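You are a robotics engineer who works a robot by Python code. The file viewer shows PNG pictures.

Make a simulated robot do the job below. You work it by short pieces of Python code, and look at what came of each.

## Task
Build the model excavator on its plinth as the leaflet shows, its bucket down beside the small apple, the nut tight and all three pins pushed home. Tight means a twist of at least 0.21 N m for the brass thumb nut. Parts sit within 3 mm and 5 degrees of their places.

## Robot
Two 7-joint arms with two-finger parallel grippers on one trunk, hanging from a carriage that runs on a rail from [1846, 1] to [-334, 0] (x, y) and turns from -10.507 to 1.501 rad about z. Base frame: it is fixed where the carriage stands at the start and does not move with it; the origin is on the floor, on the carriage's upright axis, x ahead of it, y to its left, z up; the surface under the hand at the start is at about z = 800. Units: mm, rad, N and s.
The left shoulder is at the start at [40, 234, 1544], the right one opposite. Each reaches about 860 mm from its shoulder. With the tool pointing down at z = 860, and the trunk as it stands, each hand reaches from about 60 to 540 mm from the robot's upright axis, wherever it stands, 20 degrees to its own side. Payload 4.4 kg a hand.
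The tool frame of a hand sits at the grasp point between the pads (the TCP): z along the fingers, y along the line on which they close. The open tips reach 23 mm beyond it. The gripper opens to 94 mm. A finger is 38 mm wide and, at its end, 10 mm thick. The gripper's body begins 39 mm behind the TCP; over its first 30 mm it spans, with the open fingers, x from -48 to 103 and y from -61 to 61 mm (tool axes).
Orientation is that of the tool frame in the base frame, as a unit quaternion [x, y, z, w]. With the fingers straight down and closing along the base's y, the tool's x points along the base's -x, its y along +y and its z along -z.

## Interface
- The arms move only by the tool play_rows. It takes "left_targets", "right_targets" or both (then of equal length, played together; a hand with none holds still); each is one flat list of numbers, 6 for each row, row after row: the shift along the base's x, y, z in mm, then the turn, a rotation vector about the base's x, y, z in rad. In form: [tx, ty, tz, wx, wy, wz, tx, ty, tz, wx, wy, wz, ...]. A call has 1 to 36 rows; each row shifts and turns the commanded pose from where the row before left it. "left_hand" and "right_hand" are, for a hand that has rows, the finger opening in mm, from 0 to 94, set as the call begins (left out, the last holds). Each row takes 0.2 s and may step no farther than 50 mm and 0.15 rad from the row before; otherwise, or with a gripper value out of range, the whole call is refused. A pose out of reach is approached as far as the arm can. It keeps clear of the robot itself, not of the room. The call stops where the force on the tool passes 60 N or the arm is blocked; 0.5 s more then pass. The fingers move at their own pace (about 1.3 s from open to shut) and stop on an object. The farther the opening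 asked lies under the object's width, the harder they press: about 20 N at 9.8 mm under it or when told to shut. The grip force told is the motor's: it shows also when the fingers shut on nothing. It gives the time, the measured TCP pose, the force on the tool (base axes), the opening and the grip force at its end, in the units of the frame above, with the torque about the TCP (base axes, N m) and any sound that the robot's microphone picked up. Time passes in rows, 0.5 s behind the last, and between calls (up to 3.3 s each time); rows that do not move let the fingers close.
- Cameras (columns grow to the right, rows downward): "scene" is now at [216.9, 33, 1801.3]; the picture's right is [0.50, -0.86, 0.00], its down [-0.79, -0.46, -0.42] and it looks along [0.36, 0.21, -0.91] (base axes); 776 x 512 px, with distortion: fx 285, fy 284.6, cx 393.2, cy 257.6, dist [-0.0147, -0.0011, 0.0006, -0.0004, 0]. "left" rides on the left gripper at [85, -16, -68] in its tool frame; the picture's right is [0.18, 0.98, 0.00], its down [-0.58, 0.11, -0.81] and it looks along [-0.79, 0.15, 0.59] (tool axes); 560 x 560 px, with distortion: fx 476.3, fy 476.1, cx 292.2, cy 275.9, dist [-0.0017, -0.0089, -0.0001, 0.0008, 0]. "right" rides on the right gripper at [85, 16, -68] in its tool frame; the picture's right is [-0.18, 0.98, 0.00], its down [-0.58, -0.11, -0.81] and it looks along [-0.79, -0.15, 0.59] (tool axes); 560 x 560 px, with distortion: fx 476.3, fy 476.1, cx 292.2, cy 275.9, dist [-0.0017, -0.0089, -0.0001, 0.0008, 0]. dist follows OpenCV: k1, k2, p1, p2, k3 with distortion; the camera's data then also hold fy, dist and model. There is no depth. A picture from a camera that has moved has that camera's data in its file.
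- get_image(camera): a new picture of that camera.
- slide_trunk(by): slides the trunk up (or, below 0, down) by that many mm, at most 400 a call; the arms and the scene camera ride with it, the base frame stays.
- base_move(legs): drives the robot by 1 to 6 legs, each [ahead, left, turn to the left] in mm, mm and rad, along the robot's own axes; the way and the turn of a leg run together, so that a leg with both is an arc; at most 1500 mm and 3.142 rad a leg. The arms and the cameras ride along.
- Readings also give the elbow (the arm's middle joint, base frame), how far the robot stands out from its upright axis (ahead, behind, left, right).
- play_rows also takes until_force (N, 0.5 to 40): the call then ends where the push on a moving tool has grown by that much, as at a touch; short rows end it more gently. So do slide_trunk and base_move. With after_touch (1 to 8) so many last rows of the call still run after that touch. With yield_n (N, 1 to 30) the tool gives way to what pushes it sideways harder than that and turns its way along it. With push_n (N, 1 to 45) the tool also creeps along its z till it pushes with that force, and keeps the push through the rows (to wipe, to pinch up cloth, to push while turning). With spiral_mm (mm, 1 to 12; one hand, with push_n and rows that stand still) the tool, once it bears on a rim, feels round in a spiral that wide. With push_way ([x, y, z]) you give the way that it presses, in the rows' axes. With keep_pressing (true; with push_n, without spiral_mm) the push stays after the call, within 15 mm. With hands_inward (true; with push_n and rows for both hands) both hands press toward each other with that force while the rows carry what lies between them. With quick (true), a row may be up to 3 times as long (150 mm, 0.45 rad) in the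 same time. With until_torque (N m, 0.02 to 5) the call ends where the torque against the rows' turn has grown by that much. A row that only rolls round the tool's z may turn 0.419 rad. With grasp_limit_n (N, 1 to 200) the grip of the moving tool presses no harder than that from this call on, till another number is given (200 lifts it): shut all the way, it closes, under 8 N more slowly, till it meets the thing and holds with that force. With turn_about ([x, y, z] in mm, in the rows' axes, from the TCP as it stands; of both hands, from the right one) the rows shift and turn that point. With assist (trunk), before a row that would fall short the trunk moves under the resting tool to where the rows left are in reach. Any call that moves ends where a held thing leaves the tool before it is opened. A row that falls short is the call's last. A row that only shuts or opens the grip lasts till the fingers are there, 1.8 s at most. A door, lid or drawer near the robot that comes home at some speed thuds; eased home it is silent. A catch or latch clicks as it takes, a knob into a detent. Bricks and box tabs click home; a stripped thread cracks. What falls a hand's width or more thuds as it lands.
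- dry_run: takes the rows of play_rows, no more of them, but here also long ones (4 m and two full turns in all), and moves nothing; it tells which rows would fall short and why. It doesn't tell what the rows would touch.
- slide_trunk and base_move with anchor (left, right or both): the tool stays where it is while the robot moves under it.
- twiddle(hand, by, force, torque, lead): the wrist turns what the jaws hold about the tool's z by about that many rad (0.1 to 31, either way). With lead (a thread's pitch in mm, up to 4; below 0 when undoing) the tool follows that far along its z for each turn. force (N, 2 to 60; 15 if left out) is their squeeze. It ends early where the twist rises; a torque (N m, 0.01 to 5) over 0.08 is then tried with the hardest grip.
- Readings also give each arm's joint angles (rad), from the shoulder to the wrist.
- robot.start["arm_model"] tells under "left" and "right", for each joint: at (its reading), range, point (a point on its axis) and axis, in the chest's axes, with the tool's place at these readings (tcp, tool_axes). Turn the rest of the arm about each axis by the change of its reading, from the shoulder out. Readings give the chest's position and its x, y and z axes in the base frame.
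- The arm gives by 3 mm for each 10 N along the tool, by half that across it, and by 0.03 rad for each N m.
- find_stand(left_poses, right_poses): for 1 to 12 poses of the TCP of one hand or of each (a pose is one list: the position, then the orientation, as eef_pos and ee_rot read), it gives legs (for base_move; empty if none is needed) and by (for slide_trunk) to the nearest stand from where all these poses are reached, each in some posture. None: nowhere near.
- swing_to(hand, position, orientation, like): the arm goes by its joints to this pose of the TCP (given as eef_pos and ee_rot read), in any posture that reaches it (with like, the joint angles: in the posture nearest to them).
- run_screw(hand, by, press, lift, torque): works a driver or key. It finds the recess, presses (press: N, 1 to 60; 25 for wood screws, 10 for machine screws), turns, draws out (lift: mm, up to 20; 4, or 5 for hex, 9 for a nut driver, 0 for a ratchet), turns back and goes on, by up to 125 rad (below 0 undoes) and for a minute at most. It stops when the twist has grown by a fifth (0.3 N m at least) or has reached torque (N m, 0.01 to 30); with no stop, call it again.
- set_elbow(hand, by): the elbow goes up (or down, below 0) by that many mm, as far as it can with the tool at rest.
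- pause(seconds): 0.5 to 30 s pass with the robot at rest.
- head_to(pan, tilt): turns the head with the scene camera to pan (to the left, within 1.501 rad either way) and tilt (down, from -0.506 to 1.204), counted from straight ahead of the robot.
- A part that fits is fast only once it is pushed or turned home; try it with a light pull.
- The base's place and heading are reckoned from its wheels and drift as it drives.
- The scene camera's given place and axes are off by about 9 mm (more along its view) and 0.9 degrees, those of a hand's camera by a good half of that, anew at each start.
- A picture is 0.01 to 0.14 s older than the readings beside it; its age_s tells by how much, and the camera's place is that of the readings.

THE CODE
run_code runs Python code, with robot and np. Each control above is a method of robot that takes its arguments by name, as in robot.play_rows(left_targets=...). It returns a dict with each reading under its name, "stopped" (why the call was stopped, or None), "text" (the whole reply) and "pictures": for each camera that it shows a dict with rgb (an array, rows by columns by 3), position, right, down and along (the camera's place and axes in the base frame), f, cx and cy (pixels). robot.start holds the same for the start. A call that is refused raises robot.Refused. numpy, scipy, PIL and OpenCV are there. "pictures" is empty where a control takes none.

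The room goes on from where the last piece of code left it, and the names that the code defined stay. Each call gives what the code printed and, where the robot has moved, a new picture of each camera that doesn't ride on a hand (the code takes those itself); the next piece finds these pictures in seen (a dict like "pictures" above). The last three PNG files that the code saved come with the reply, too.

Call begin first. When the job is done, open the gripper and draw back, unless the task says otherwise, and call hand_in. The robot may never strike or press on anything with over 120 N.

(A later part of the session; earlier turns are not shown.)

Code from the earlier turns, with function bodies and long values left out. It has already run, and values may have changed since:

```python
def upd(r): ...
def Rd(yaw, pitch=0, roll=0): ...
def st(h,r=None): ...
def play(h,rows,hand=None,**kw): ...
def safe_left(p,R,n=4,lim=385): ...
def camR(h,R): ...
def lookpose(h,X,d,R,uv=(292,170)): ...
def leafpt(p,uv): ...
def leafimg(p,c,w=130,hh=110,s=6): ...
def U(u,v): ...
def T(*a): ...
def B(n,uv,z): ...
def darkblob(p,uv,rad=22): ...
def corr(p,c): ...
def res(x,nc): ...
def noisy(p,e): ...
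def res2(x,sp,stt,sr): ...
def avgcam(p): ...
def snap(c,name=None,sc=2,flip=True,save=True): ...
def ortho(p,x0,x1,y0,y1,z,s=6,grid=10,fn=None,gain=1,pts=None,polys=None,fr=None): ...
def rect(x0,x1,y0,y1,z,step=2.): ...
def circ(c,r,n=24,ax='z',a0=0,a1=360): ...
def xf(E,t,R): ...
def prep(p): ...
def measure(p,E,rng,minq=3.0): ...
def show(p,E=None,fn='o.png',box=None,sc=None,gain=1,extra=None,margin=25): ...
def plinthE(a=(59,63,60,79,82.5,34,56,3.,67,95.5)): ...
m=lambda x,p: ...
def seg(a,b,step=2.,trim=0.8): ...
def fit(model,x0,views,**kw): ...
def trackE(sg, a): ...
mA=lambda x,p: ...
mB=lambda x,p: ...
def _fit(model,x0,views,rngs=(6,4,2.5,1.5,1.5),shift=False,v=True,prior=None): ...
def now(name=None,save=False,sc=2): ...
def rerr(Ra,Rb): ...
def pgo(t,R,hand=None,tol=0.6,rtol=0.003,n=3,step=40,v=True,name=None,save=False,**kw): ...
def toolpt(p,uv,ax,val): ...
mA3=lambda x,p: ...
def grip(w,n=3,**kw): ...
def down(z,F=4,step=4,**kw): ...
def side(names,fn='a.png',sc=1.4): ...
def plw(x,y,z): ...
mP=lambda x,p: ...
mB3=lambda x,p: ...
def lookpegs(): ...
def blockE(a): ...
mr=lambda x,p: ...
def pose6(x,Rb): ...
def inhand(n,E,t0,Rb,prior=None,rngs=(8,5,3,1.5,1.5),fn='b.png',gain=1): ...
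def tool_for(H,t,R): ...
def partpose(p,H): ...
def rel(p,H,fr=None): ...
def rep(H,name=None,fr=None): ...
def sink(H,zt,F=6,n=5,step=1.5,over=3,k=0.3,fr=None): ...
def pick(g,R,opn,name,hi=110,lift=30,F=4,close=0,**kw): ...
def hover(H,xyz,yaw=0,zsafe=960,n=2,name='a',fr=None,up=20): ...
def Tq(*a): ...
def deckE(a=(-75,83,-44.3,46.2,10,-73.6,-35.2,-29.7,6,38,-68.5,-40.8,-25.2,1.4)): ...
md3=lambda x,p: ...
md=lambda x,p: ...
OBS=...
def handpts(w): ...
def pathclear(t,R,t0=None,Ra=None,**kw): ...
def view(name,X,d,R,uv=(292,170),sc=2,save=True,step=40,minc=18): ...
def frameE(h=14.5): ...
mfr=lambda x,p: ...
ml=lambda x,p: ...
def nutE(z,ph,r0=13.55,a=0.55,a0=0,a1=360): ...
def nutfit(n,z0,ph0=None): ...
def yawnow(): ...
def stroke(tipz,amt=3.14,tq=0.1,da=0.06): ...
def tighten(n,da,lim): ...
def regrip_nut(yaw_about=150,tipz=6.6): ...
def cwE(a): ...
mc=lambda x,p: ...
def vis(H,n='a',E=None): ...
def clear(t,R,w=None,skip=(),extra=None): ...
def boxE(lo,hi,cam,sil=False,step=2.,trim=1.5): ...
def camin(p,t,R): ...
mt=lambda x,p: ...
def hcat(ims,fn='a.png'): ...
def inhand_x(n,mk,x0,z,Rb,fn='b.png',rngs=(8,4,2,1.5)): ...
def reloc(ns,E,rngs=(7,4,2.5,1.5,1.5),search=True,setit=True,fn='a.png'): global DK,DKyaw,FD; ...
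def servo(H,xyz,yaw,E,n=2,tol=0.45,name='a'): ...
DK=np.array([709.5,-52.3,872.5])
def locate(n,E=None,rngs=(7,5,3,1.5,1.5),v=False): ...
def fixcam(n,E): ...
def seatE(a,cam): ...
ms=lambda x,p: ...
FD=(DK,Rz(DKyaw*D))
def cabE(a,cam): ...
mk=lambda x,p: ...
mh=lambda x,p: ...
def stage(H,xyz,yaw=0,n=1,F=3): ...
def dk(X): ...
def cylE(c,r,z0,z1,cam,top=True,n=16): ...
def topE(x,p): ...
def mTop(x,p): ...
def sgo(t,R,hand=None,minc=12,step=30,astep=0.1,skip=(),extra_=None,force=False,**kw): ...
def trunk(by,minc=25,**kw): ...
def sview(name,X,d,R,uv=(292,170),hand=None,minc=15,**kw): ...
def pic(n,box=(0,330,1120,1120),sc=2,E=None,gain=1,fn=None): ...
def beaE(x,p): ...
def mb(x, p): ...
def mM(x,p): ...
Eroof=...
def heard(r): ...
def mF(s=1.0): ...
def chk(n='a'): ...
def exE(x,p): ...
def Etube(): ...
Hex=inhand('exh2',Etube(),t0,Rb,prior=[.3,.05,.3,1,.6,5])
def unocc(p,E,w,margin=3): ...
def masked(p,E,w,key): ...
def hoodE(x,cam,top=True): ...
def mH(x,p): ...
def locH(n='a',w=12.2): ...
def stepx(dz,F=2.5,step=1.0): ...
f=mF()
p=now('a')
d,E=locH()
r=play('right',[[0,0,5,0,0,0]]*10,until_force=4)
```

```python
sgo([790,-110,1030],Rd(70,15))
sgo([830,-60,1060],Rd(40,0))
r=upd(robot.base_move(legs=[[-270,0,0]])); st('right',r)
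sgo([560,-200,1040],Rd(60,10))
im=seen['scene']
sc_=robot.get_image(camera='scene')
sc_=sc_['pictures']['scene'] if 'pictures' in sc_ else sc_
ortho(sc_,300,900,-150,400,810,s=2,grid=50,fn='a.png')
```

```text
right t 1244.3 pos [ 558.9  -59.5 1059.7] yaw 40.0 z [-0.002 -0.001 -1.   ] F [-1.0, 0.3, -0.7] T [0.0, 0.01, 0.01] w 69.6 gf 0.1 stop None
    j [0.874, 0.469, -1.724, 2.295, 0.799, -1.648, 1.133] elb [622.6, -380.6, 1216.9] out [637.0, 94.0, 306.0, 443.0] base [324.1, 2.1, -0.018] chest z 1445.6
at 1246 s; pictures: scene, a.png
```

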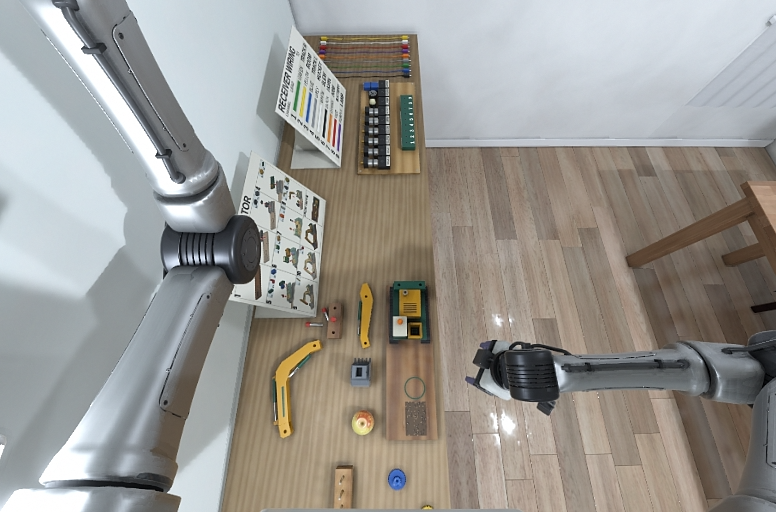

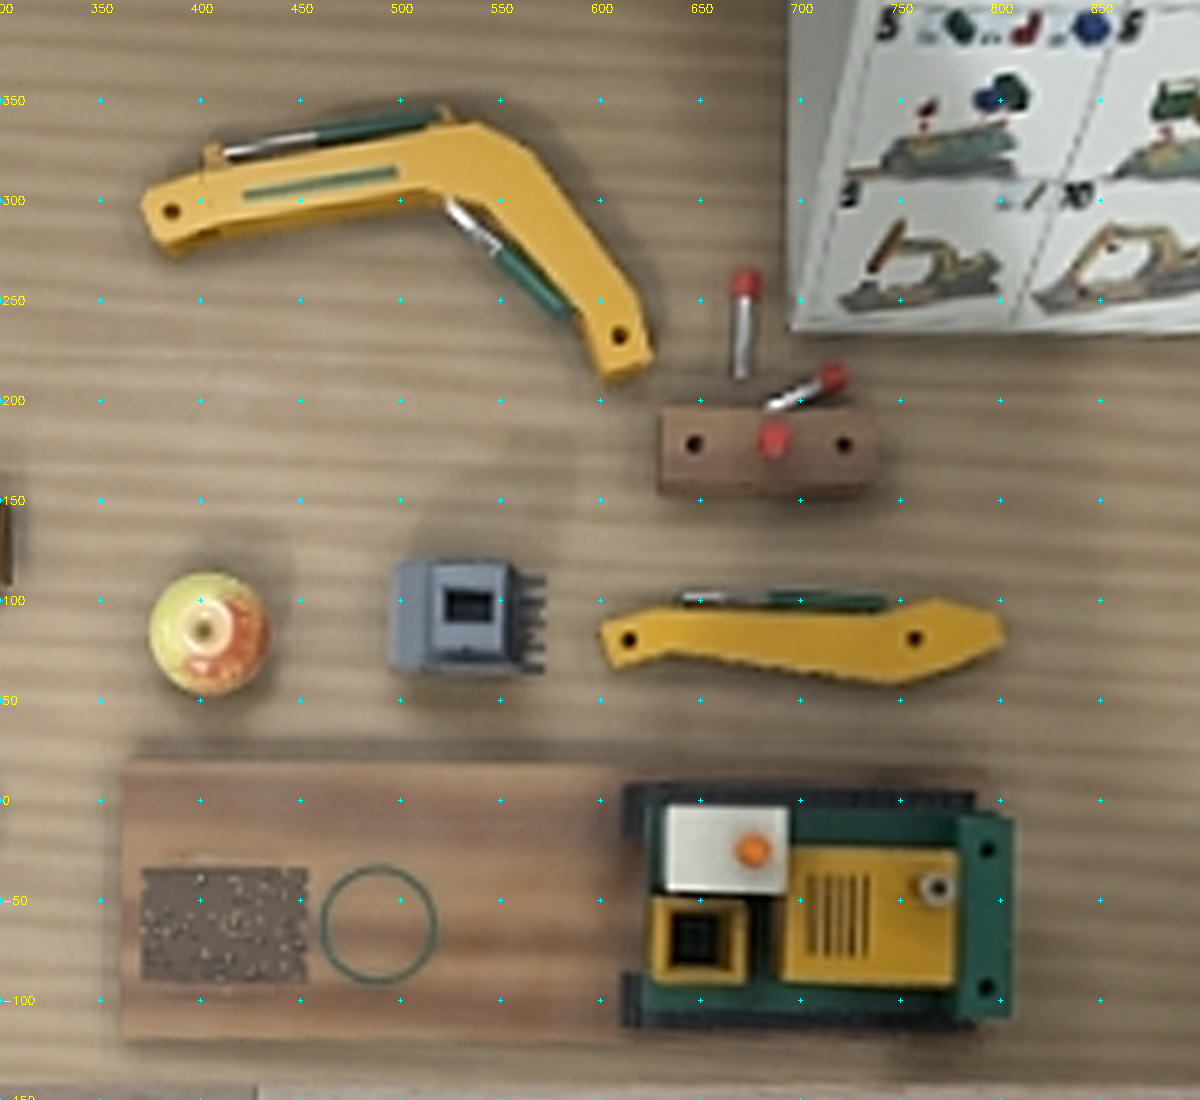

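```python
sview('g1',[450,-62,821],260,Rd(90,0),hand=94); pic('g1',box=(0,380,1120,1120),sc=3)
sview('g2',[450,-62,821],250,Rd(0,-15)); pic('g2',box=(0,380,1120,1120),sc=3)
sview('g3',[640,-62,880],240,Rd(20,0)); pic('g3',box=(0,380,1120,1120),sc=3,E=xf(Eroof,*FD))
```

```text
g1 [ 434.5 -145.7  952.5] (76.4, 'gear')
g2 [405.2 -47.4 954.3] (76.6, 'apple')
g3 [568.8 -72.9 993.4] (62.8, 'deck')
at 1254 s; pictures: scene, g1.png, g2.png, g3.png
```

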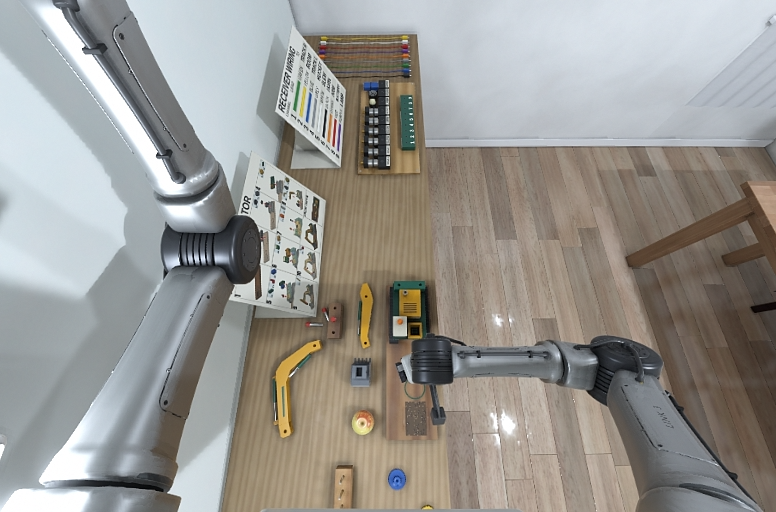

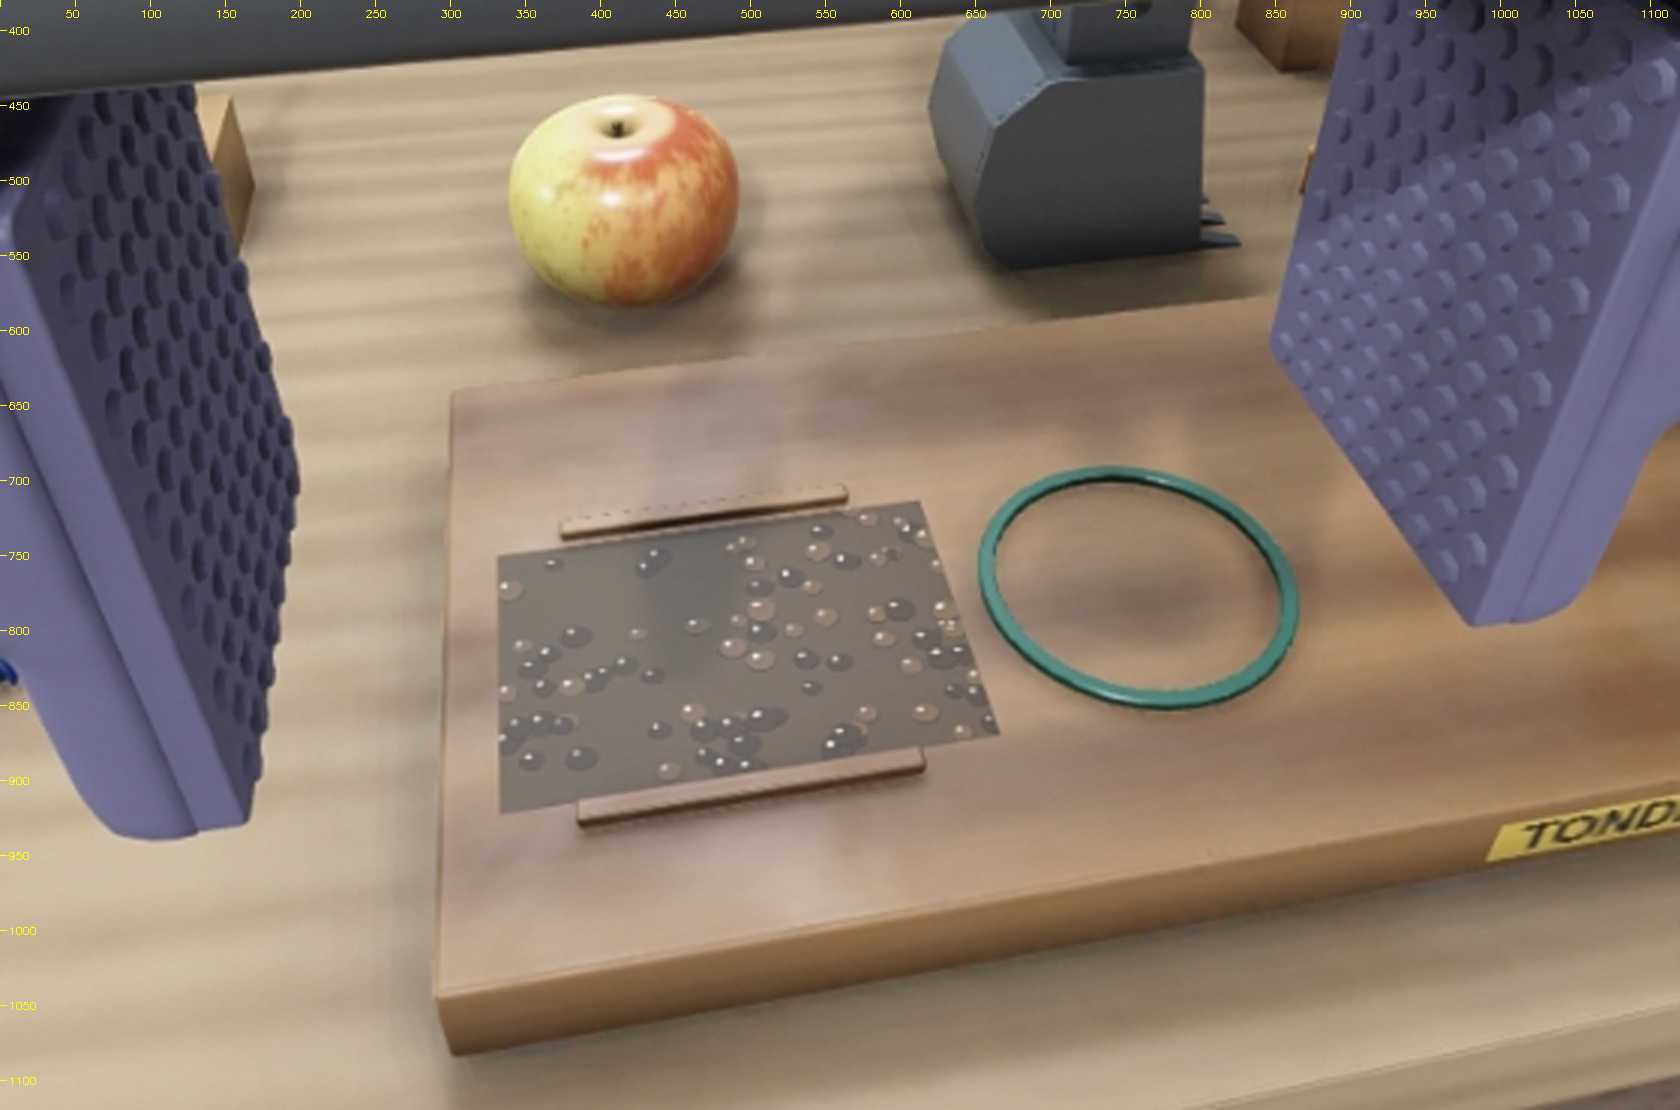

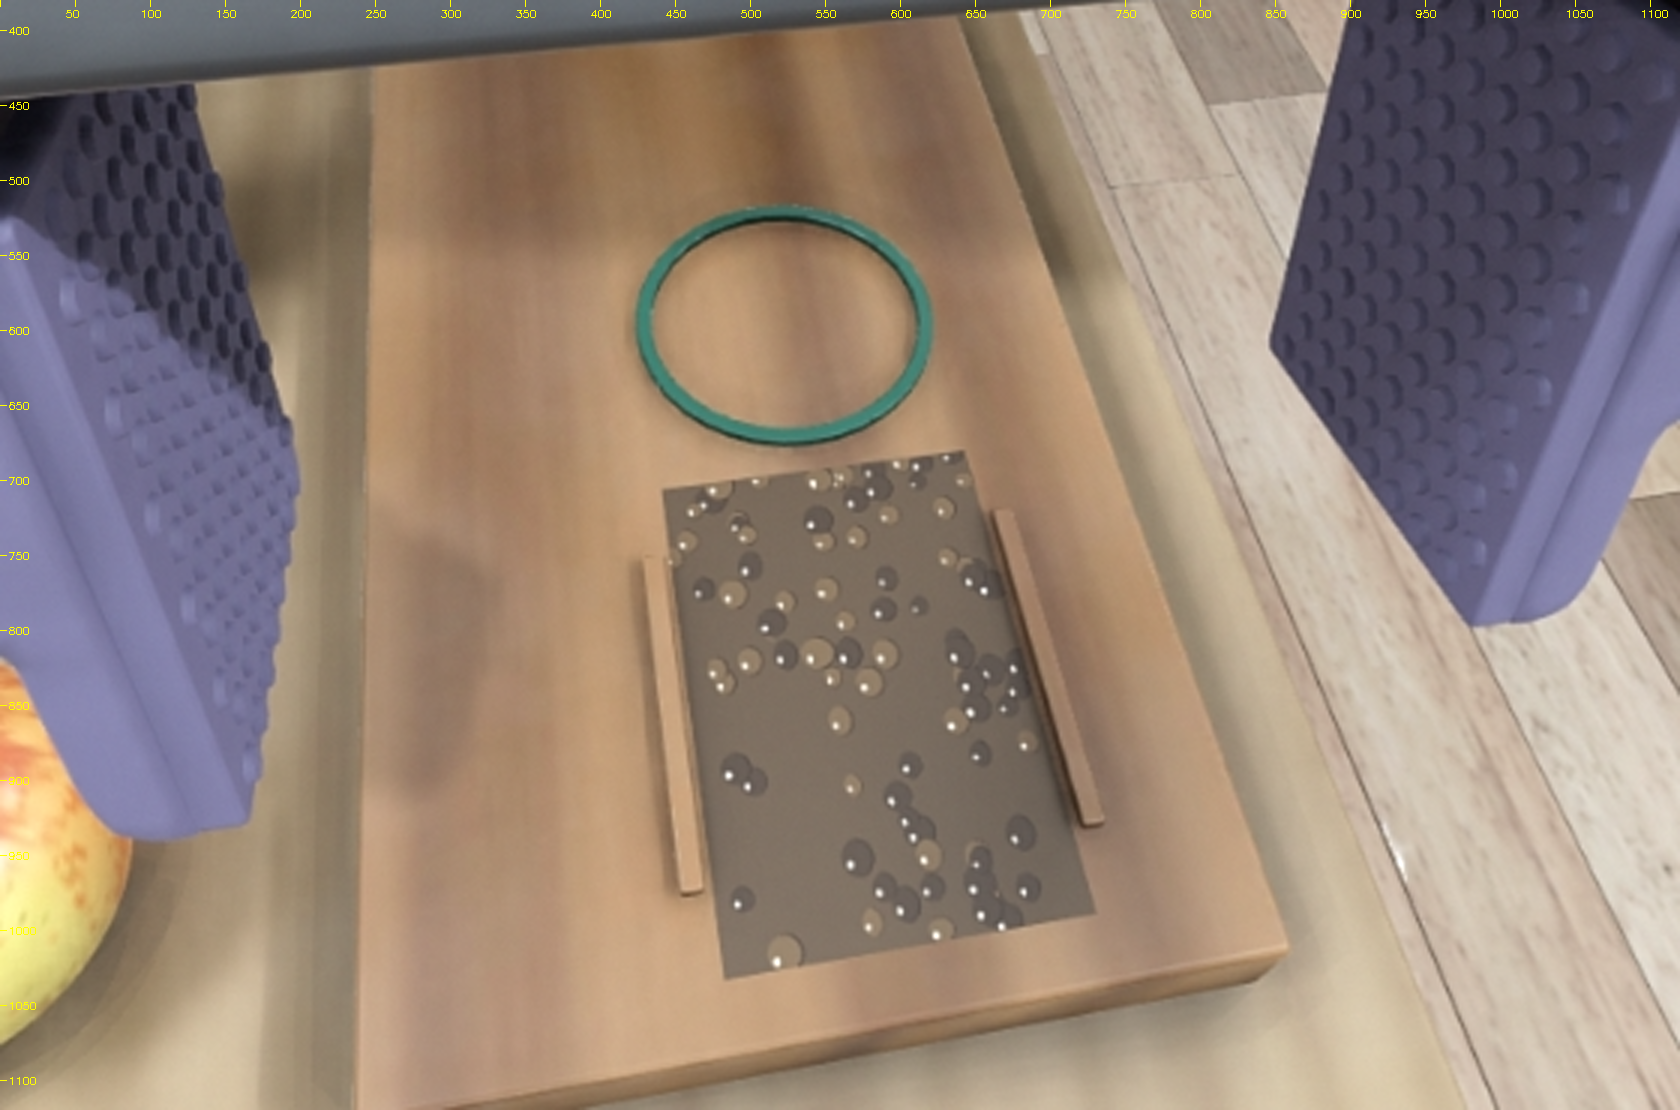

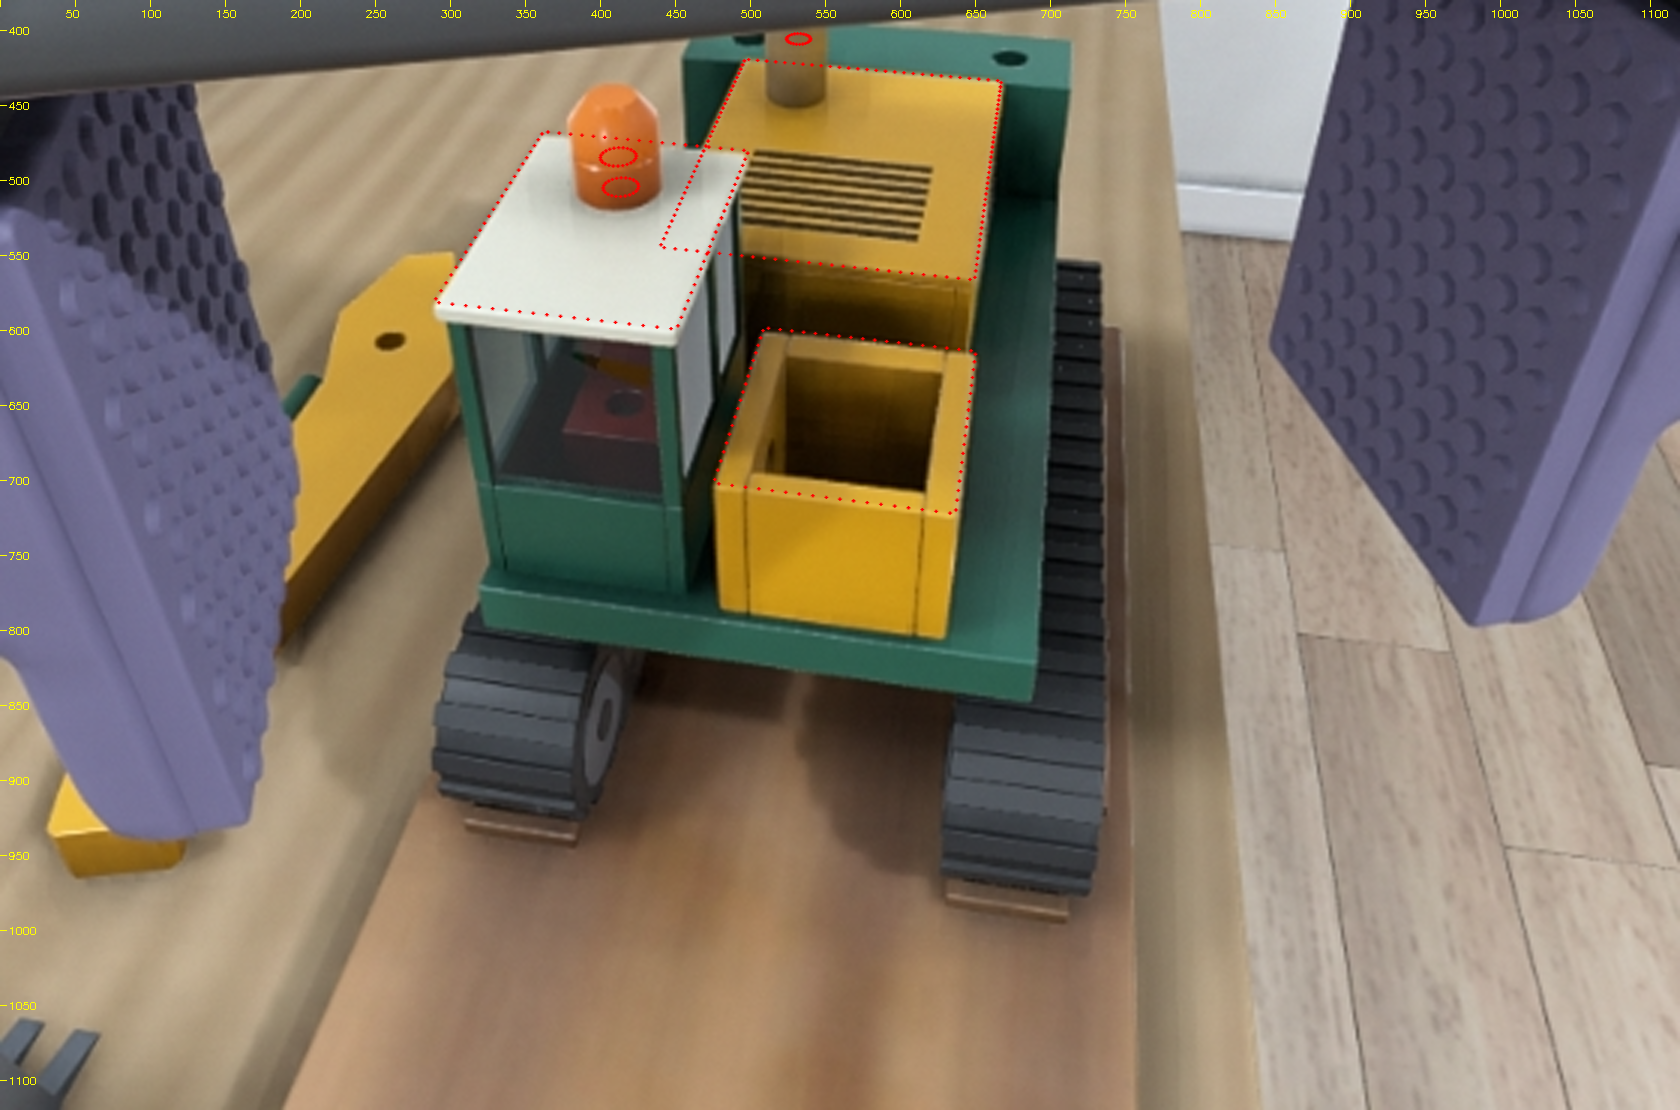

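```python
for a,b,nm in (((332,750),(482,1032),'pad -x+y'),((333,921),(730,988),'pad -x-y'),((613,713),(441,706),'pad +x+y'),((666,869),(642,680),'pad +x-y'),((289,1043),(858,1009),'plinth -x-y')):
    print(nm,end=' '); T('g1',a,'g2',b)
ortho('g1',360,540,-125,0,821,s=8,grid=10,fn='a.png'); ortho('g2',360,540,-125,0,821,s=8,grid=10,fn='b.png')
```

```text
pad -x+y [392.226 -34.789 821.645] [0.2, 0.3]
pad -x-y [391.774 -90.395 821.865] [0.1, 0.1]
pad +x+y [473.894 -35.391 821.445] [0.5, 0.6]
pad +x-y [473.403 -90.83  821.438] [0.3, 0.3]
plinth -x-y [ 382.451 -117.654  821.038] [1.0, 1.1]
at 1254 s; pictures: a.png, b.png
```

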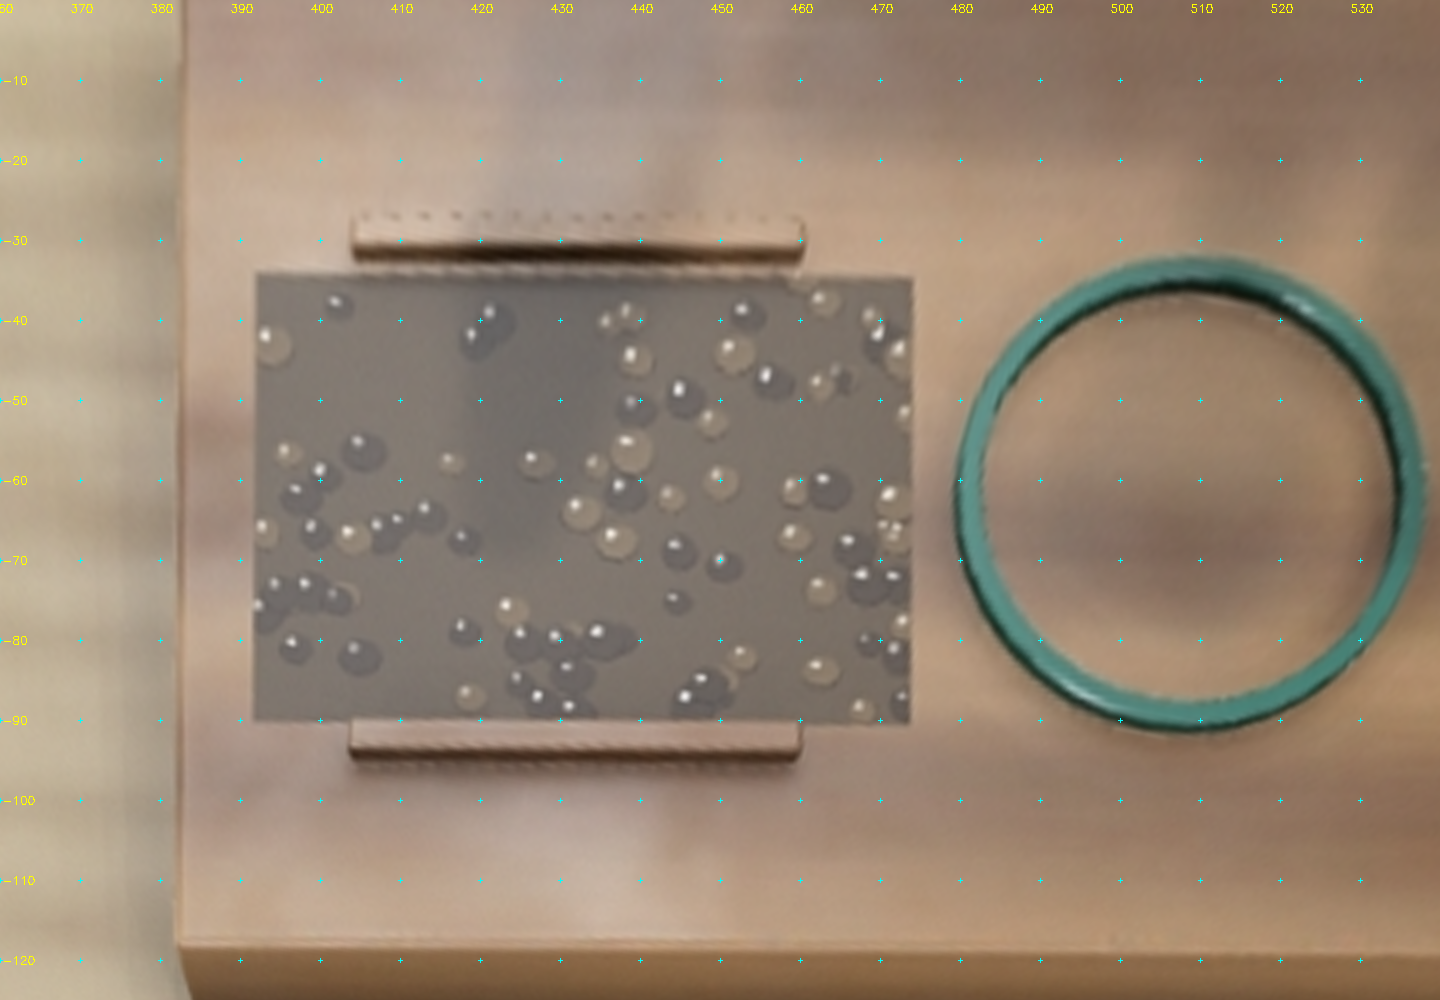

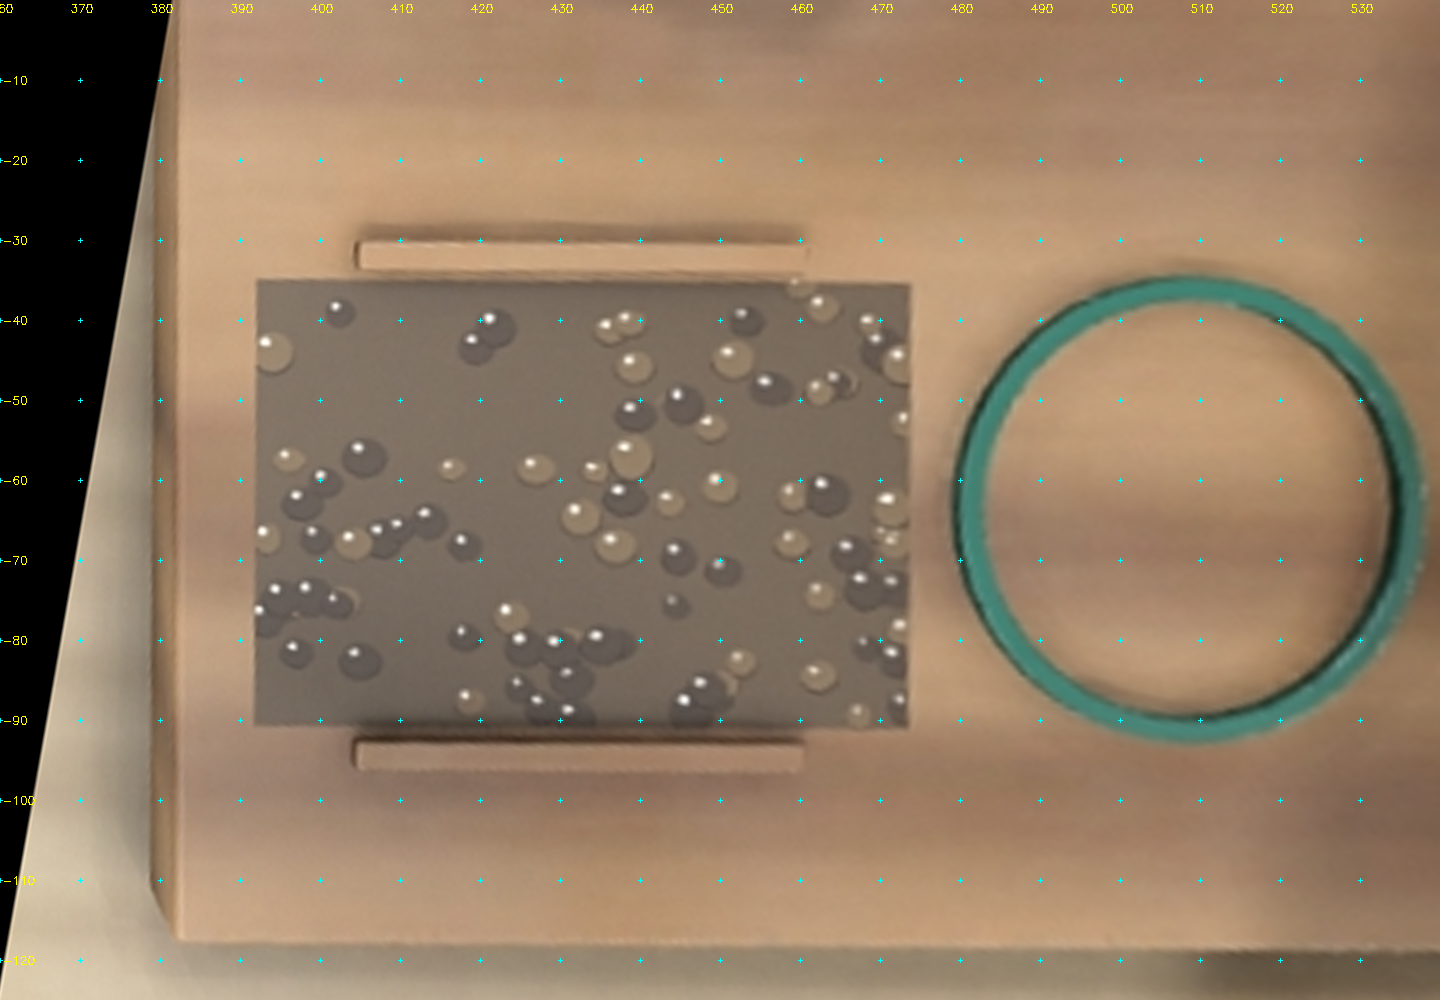

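```python
sview('k1',[540,88,835],215,Rd(90,10)); pic('k1',box=(0,380,1120,1120),sc=3)
sview('k2',[540,88,835],215,Rd(10,-15)); pic('k2',box=(0,380,1120,1120),sc=3)
sview('k3',[540,88,835],215,Rd(140,0)); pic('k3',box=(0,380,1120,1120),sc=3)
```

```text
k1 [529.   17.3 915.9] (22.4, 'bucket')
k2 [509.4  94.8 940.2] (33.4, 'bucket')
Traceback (most recent call last):
  File "code160", line 4, in <module>
    sview('k3',[540,88,835],215,Rd(140,0)); pic('k3',box=(0,380,1120,1120),sc=3)
    ~~~~~^^^^^^^^^^^^^^^^^^^^^^^^^^^^^^^^^
  File "code125", line 20, in sview
    P.pop(name,None); t=lookpose('right',X,d,R,uv); sgo(t,R,hand=hand,minc=minc,**kw); p=now(name); print(name,p['tp'].round(1),clear(p['tp'],p['tR'])); return p
                                                    ~~~^^^^^^^^^^^^^^^^^^^^^^^^^^^^^^
  File "code125", line 7, in sgo
    if c[0]<min(minc,c0[0]-0.5) and not force: raise RuntimeError('too close %s'%(c,))
                                               ^^^^^^^^^^^^^^^^^^^^^^^^^^^^^^^^^^^^^^^
RuntimeError: too close (13.4, 'beam')
at 1262 s; pictures: scene, k1.png, k2.png
```

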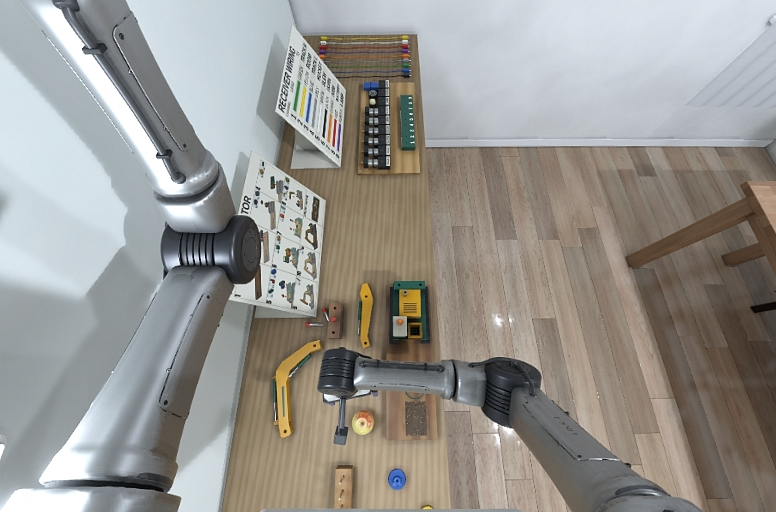

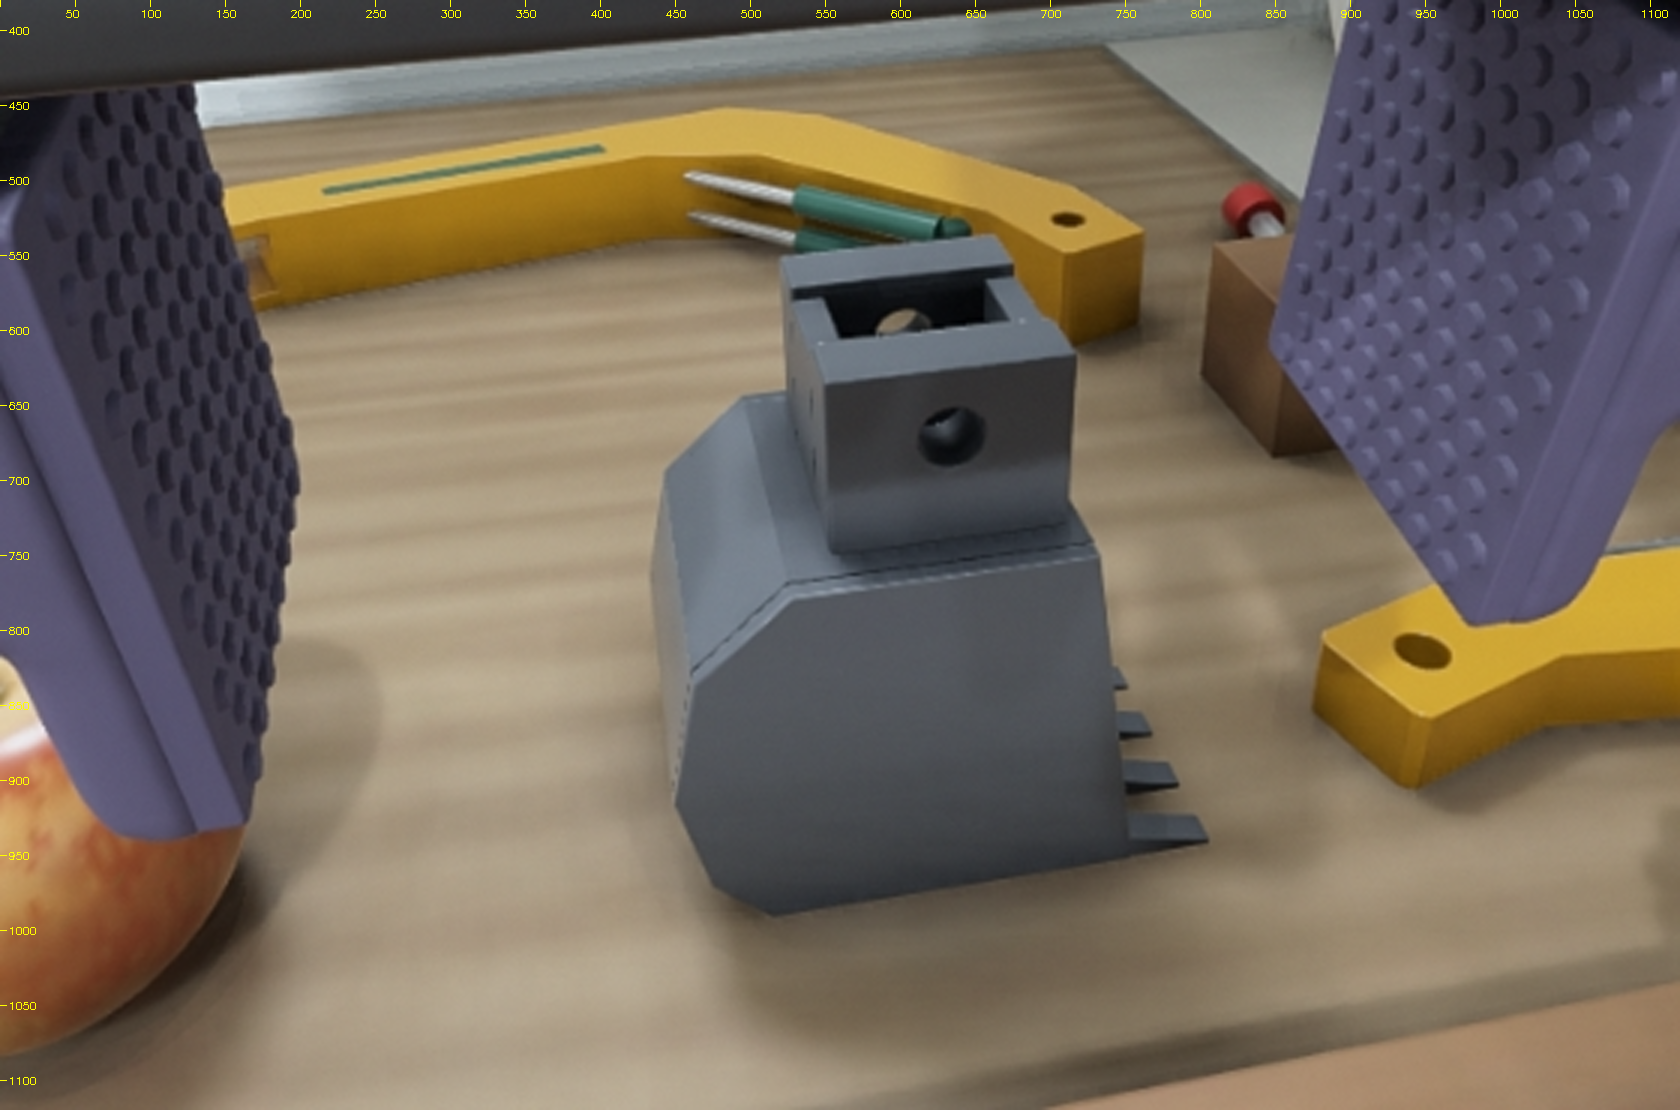

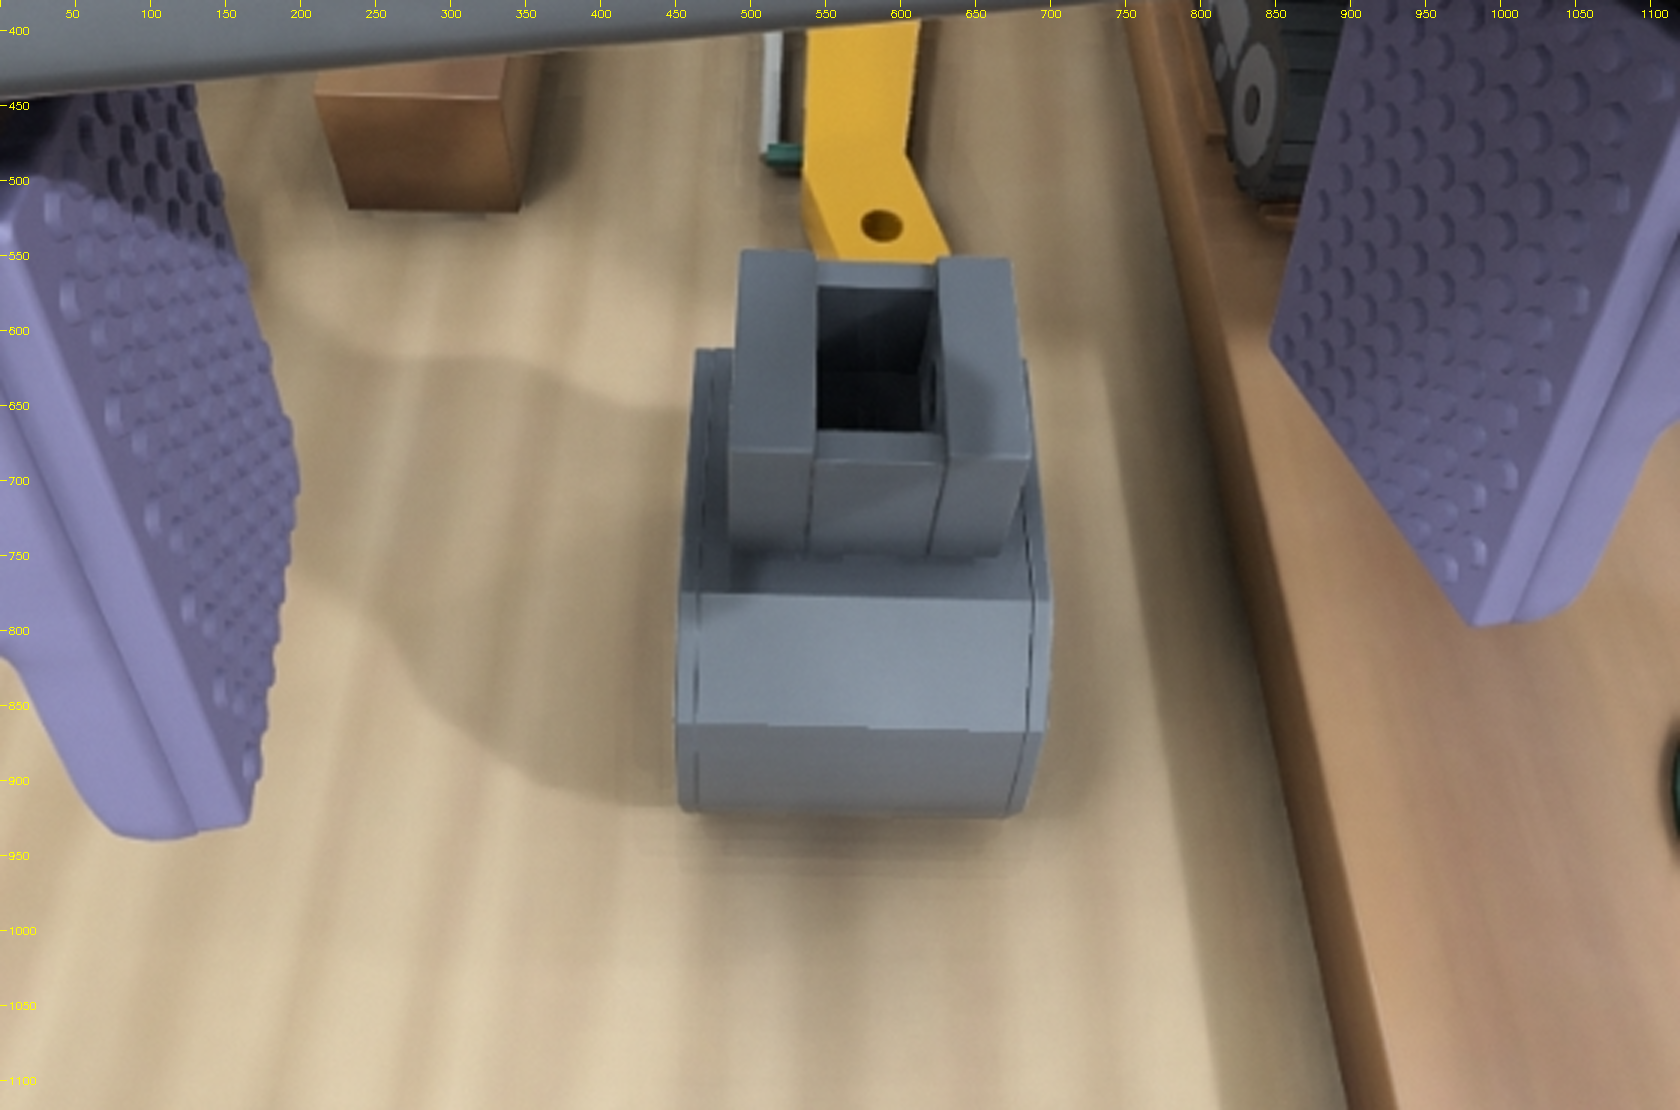

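```python
sgo([560,90,1010],Rd(10,-15))
sview('s1',[700,85,815],300,Rd(5,-22)); pic('s1',box=(0,380,1120,1120),sc=3)
sview('s2',[705,85,815],290,Rd(88,-15)); pic('s2',box=(0,380,1120,1120),sc=3)
```

```text
s1 [ 654.9   99.4 1001.8] (54.7, 'cabm')
s2 [685.1  27.5 985.6] (23.5, 'cabm')
at 1269 s; pictures: scene, s1.png, s2.png
```

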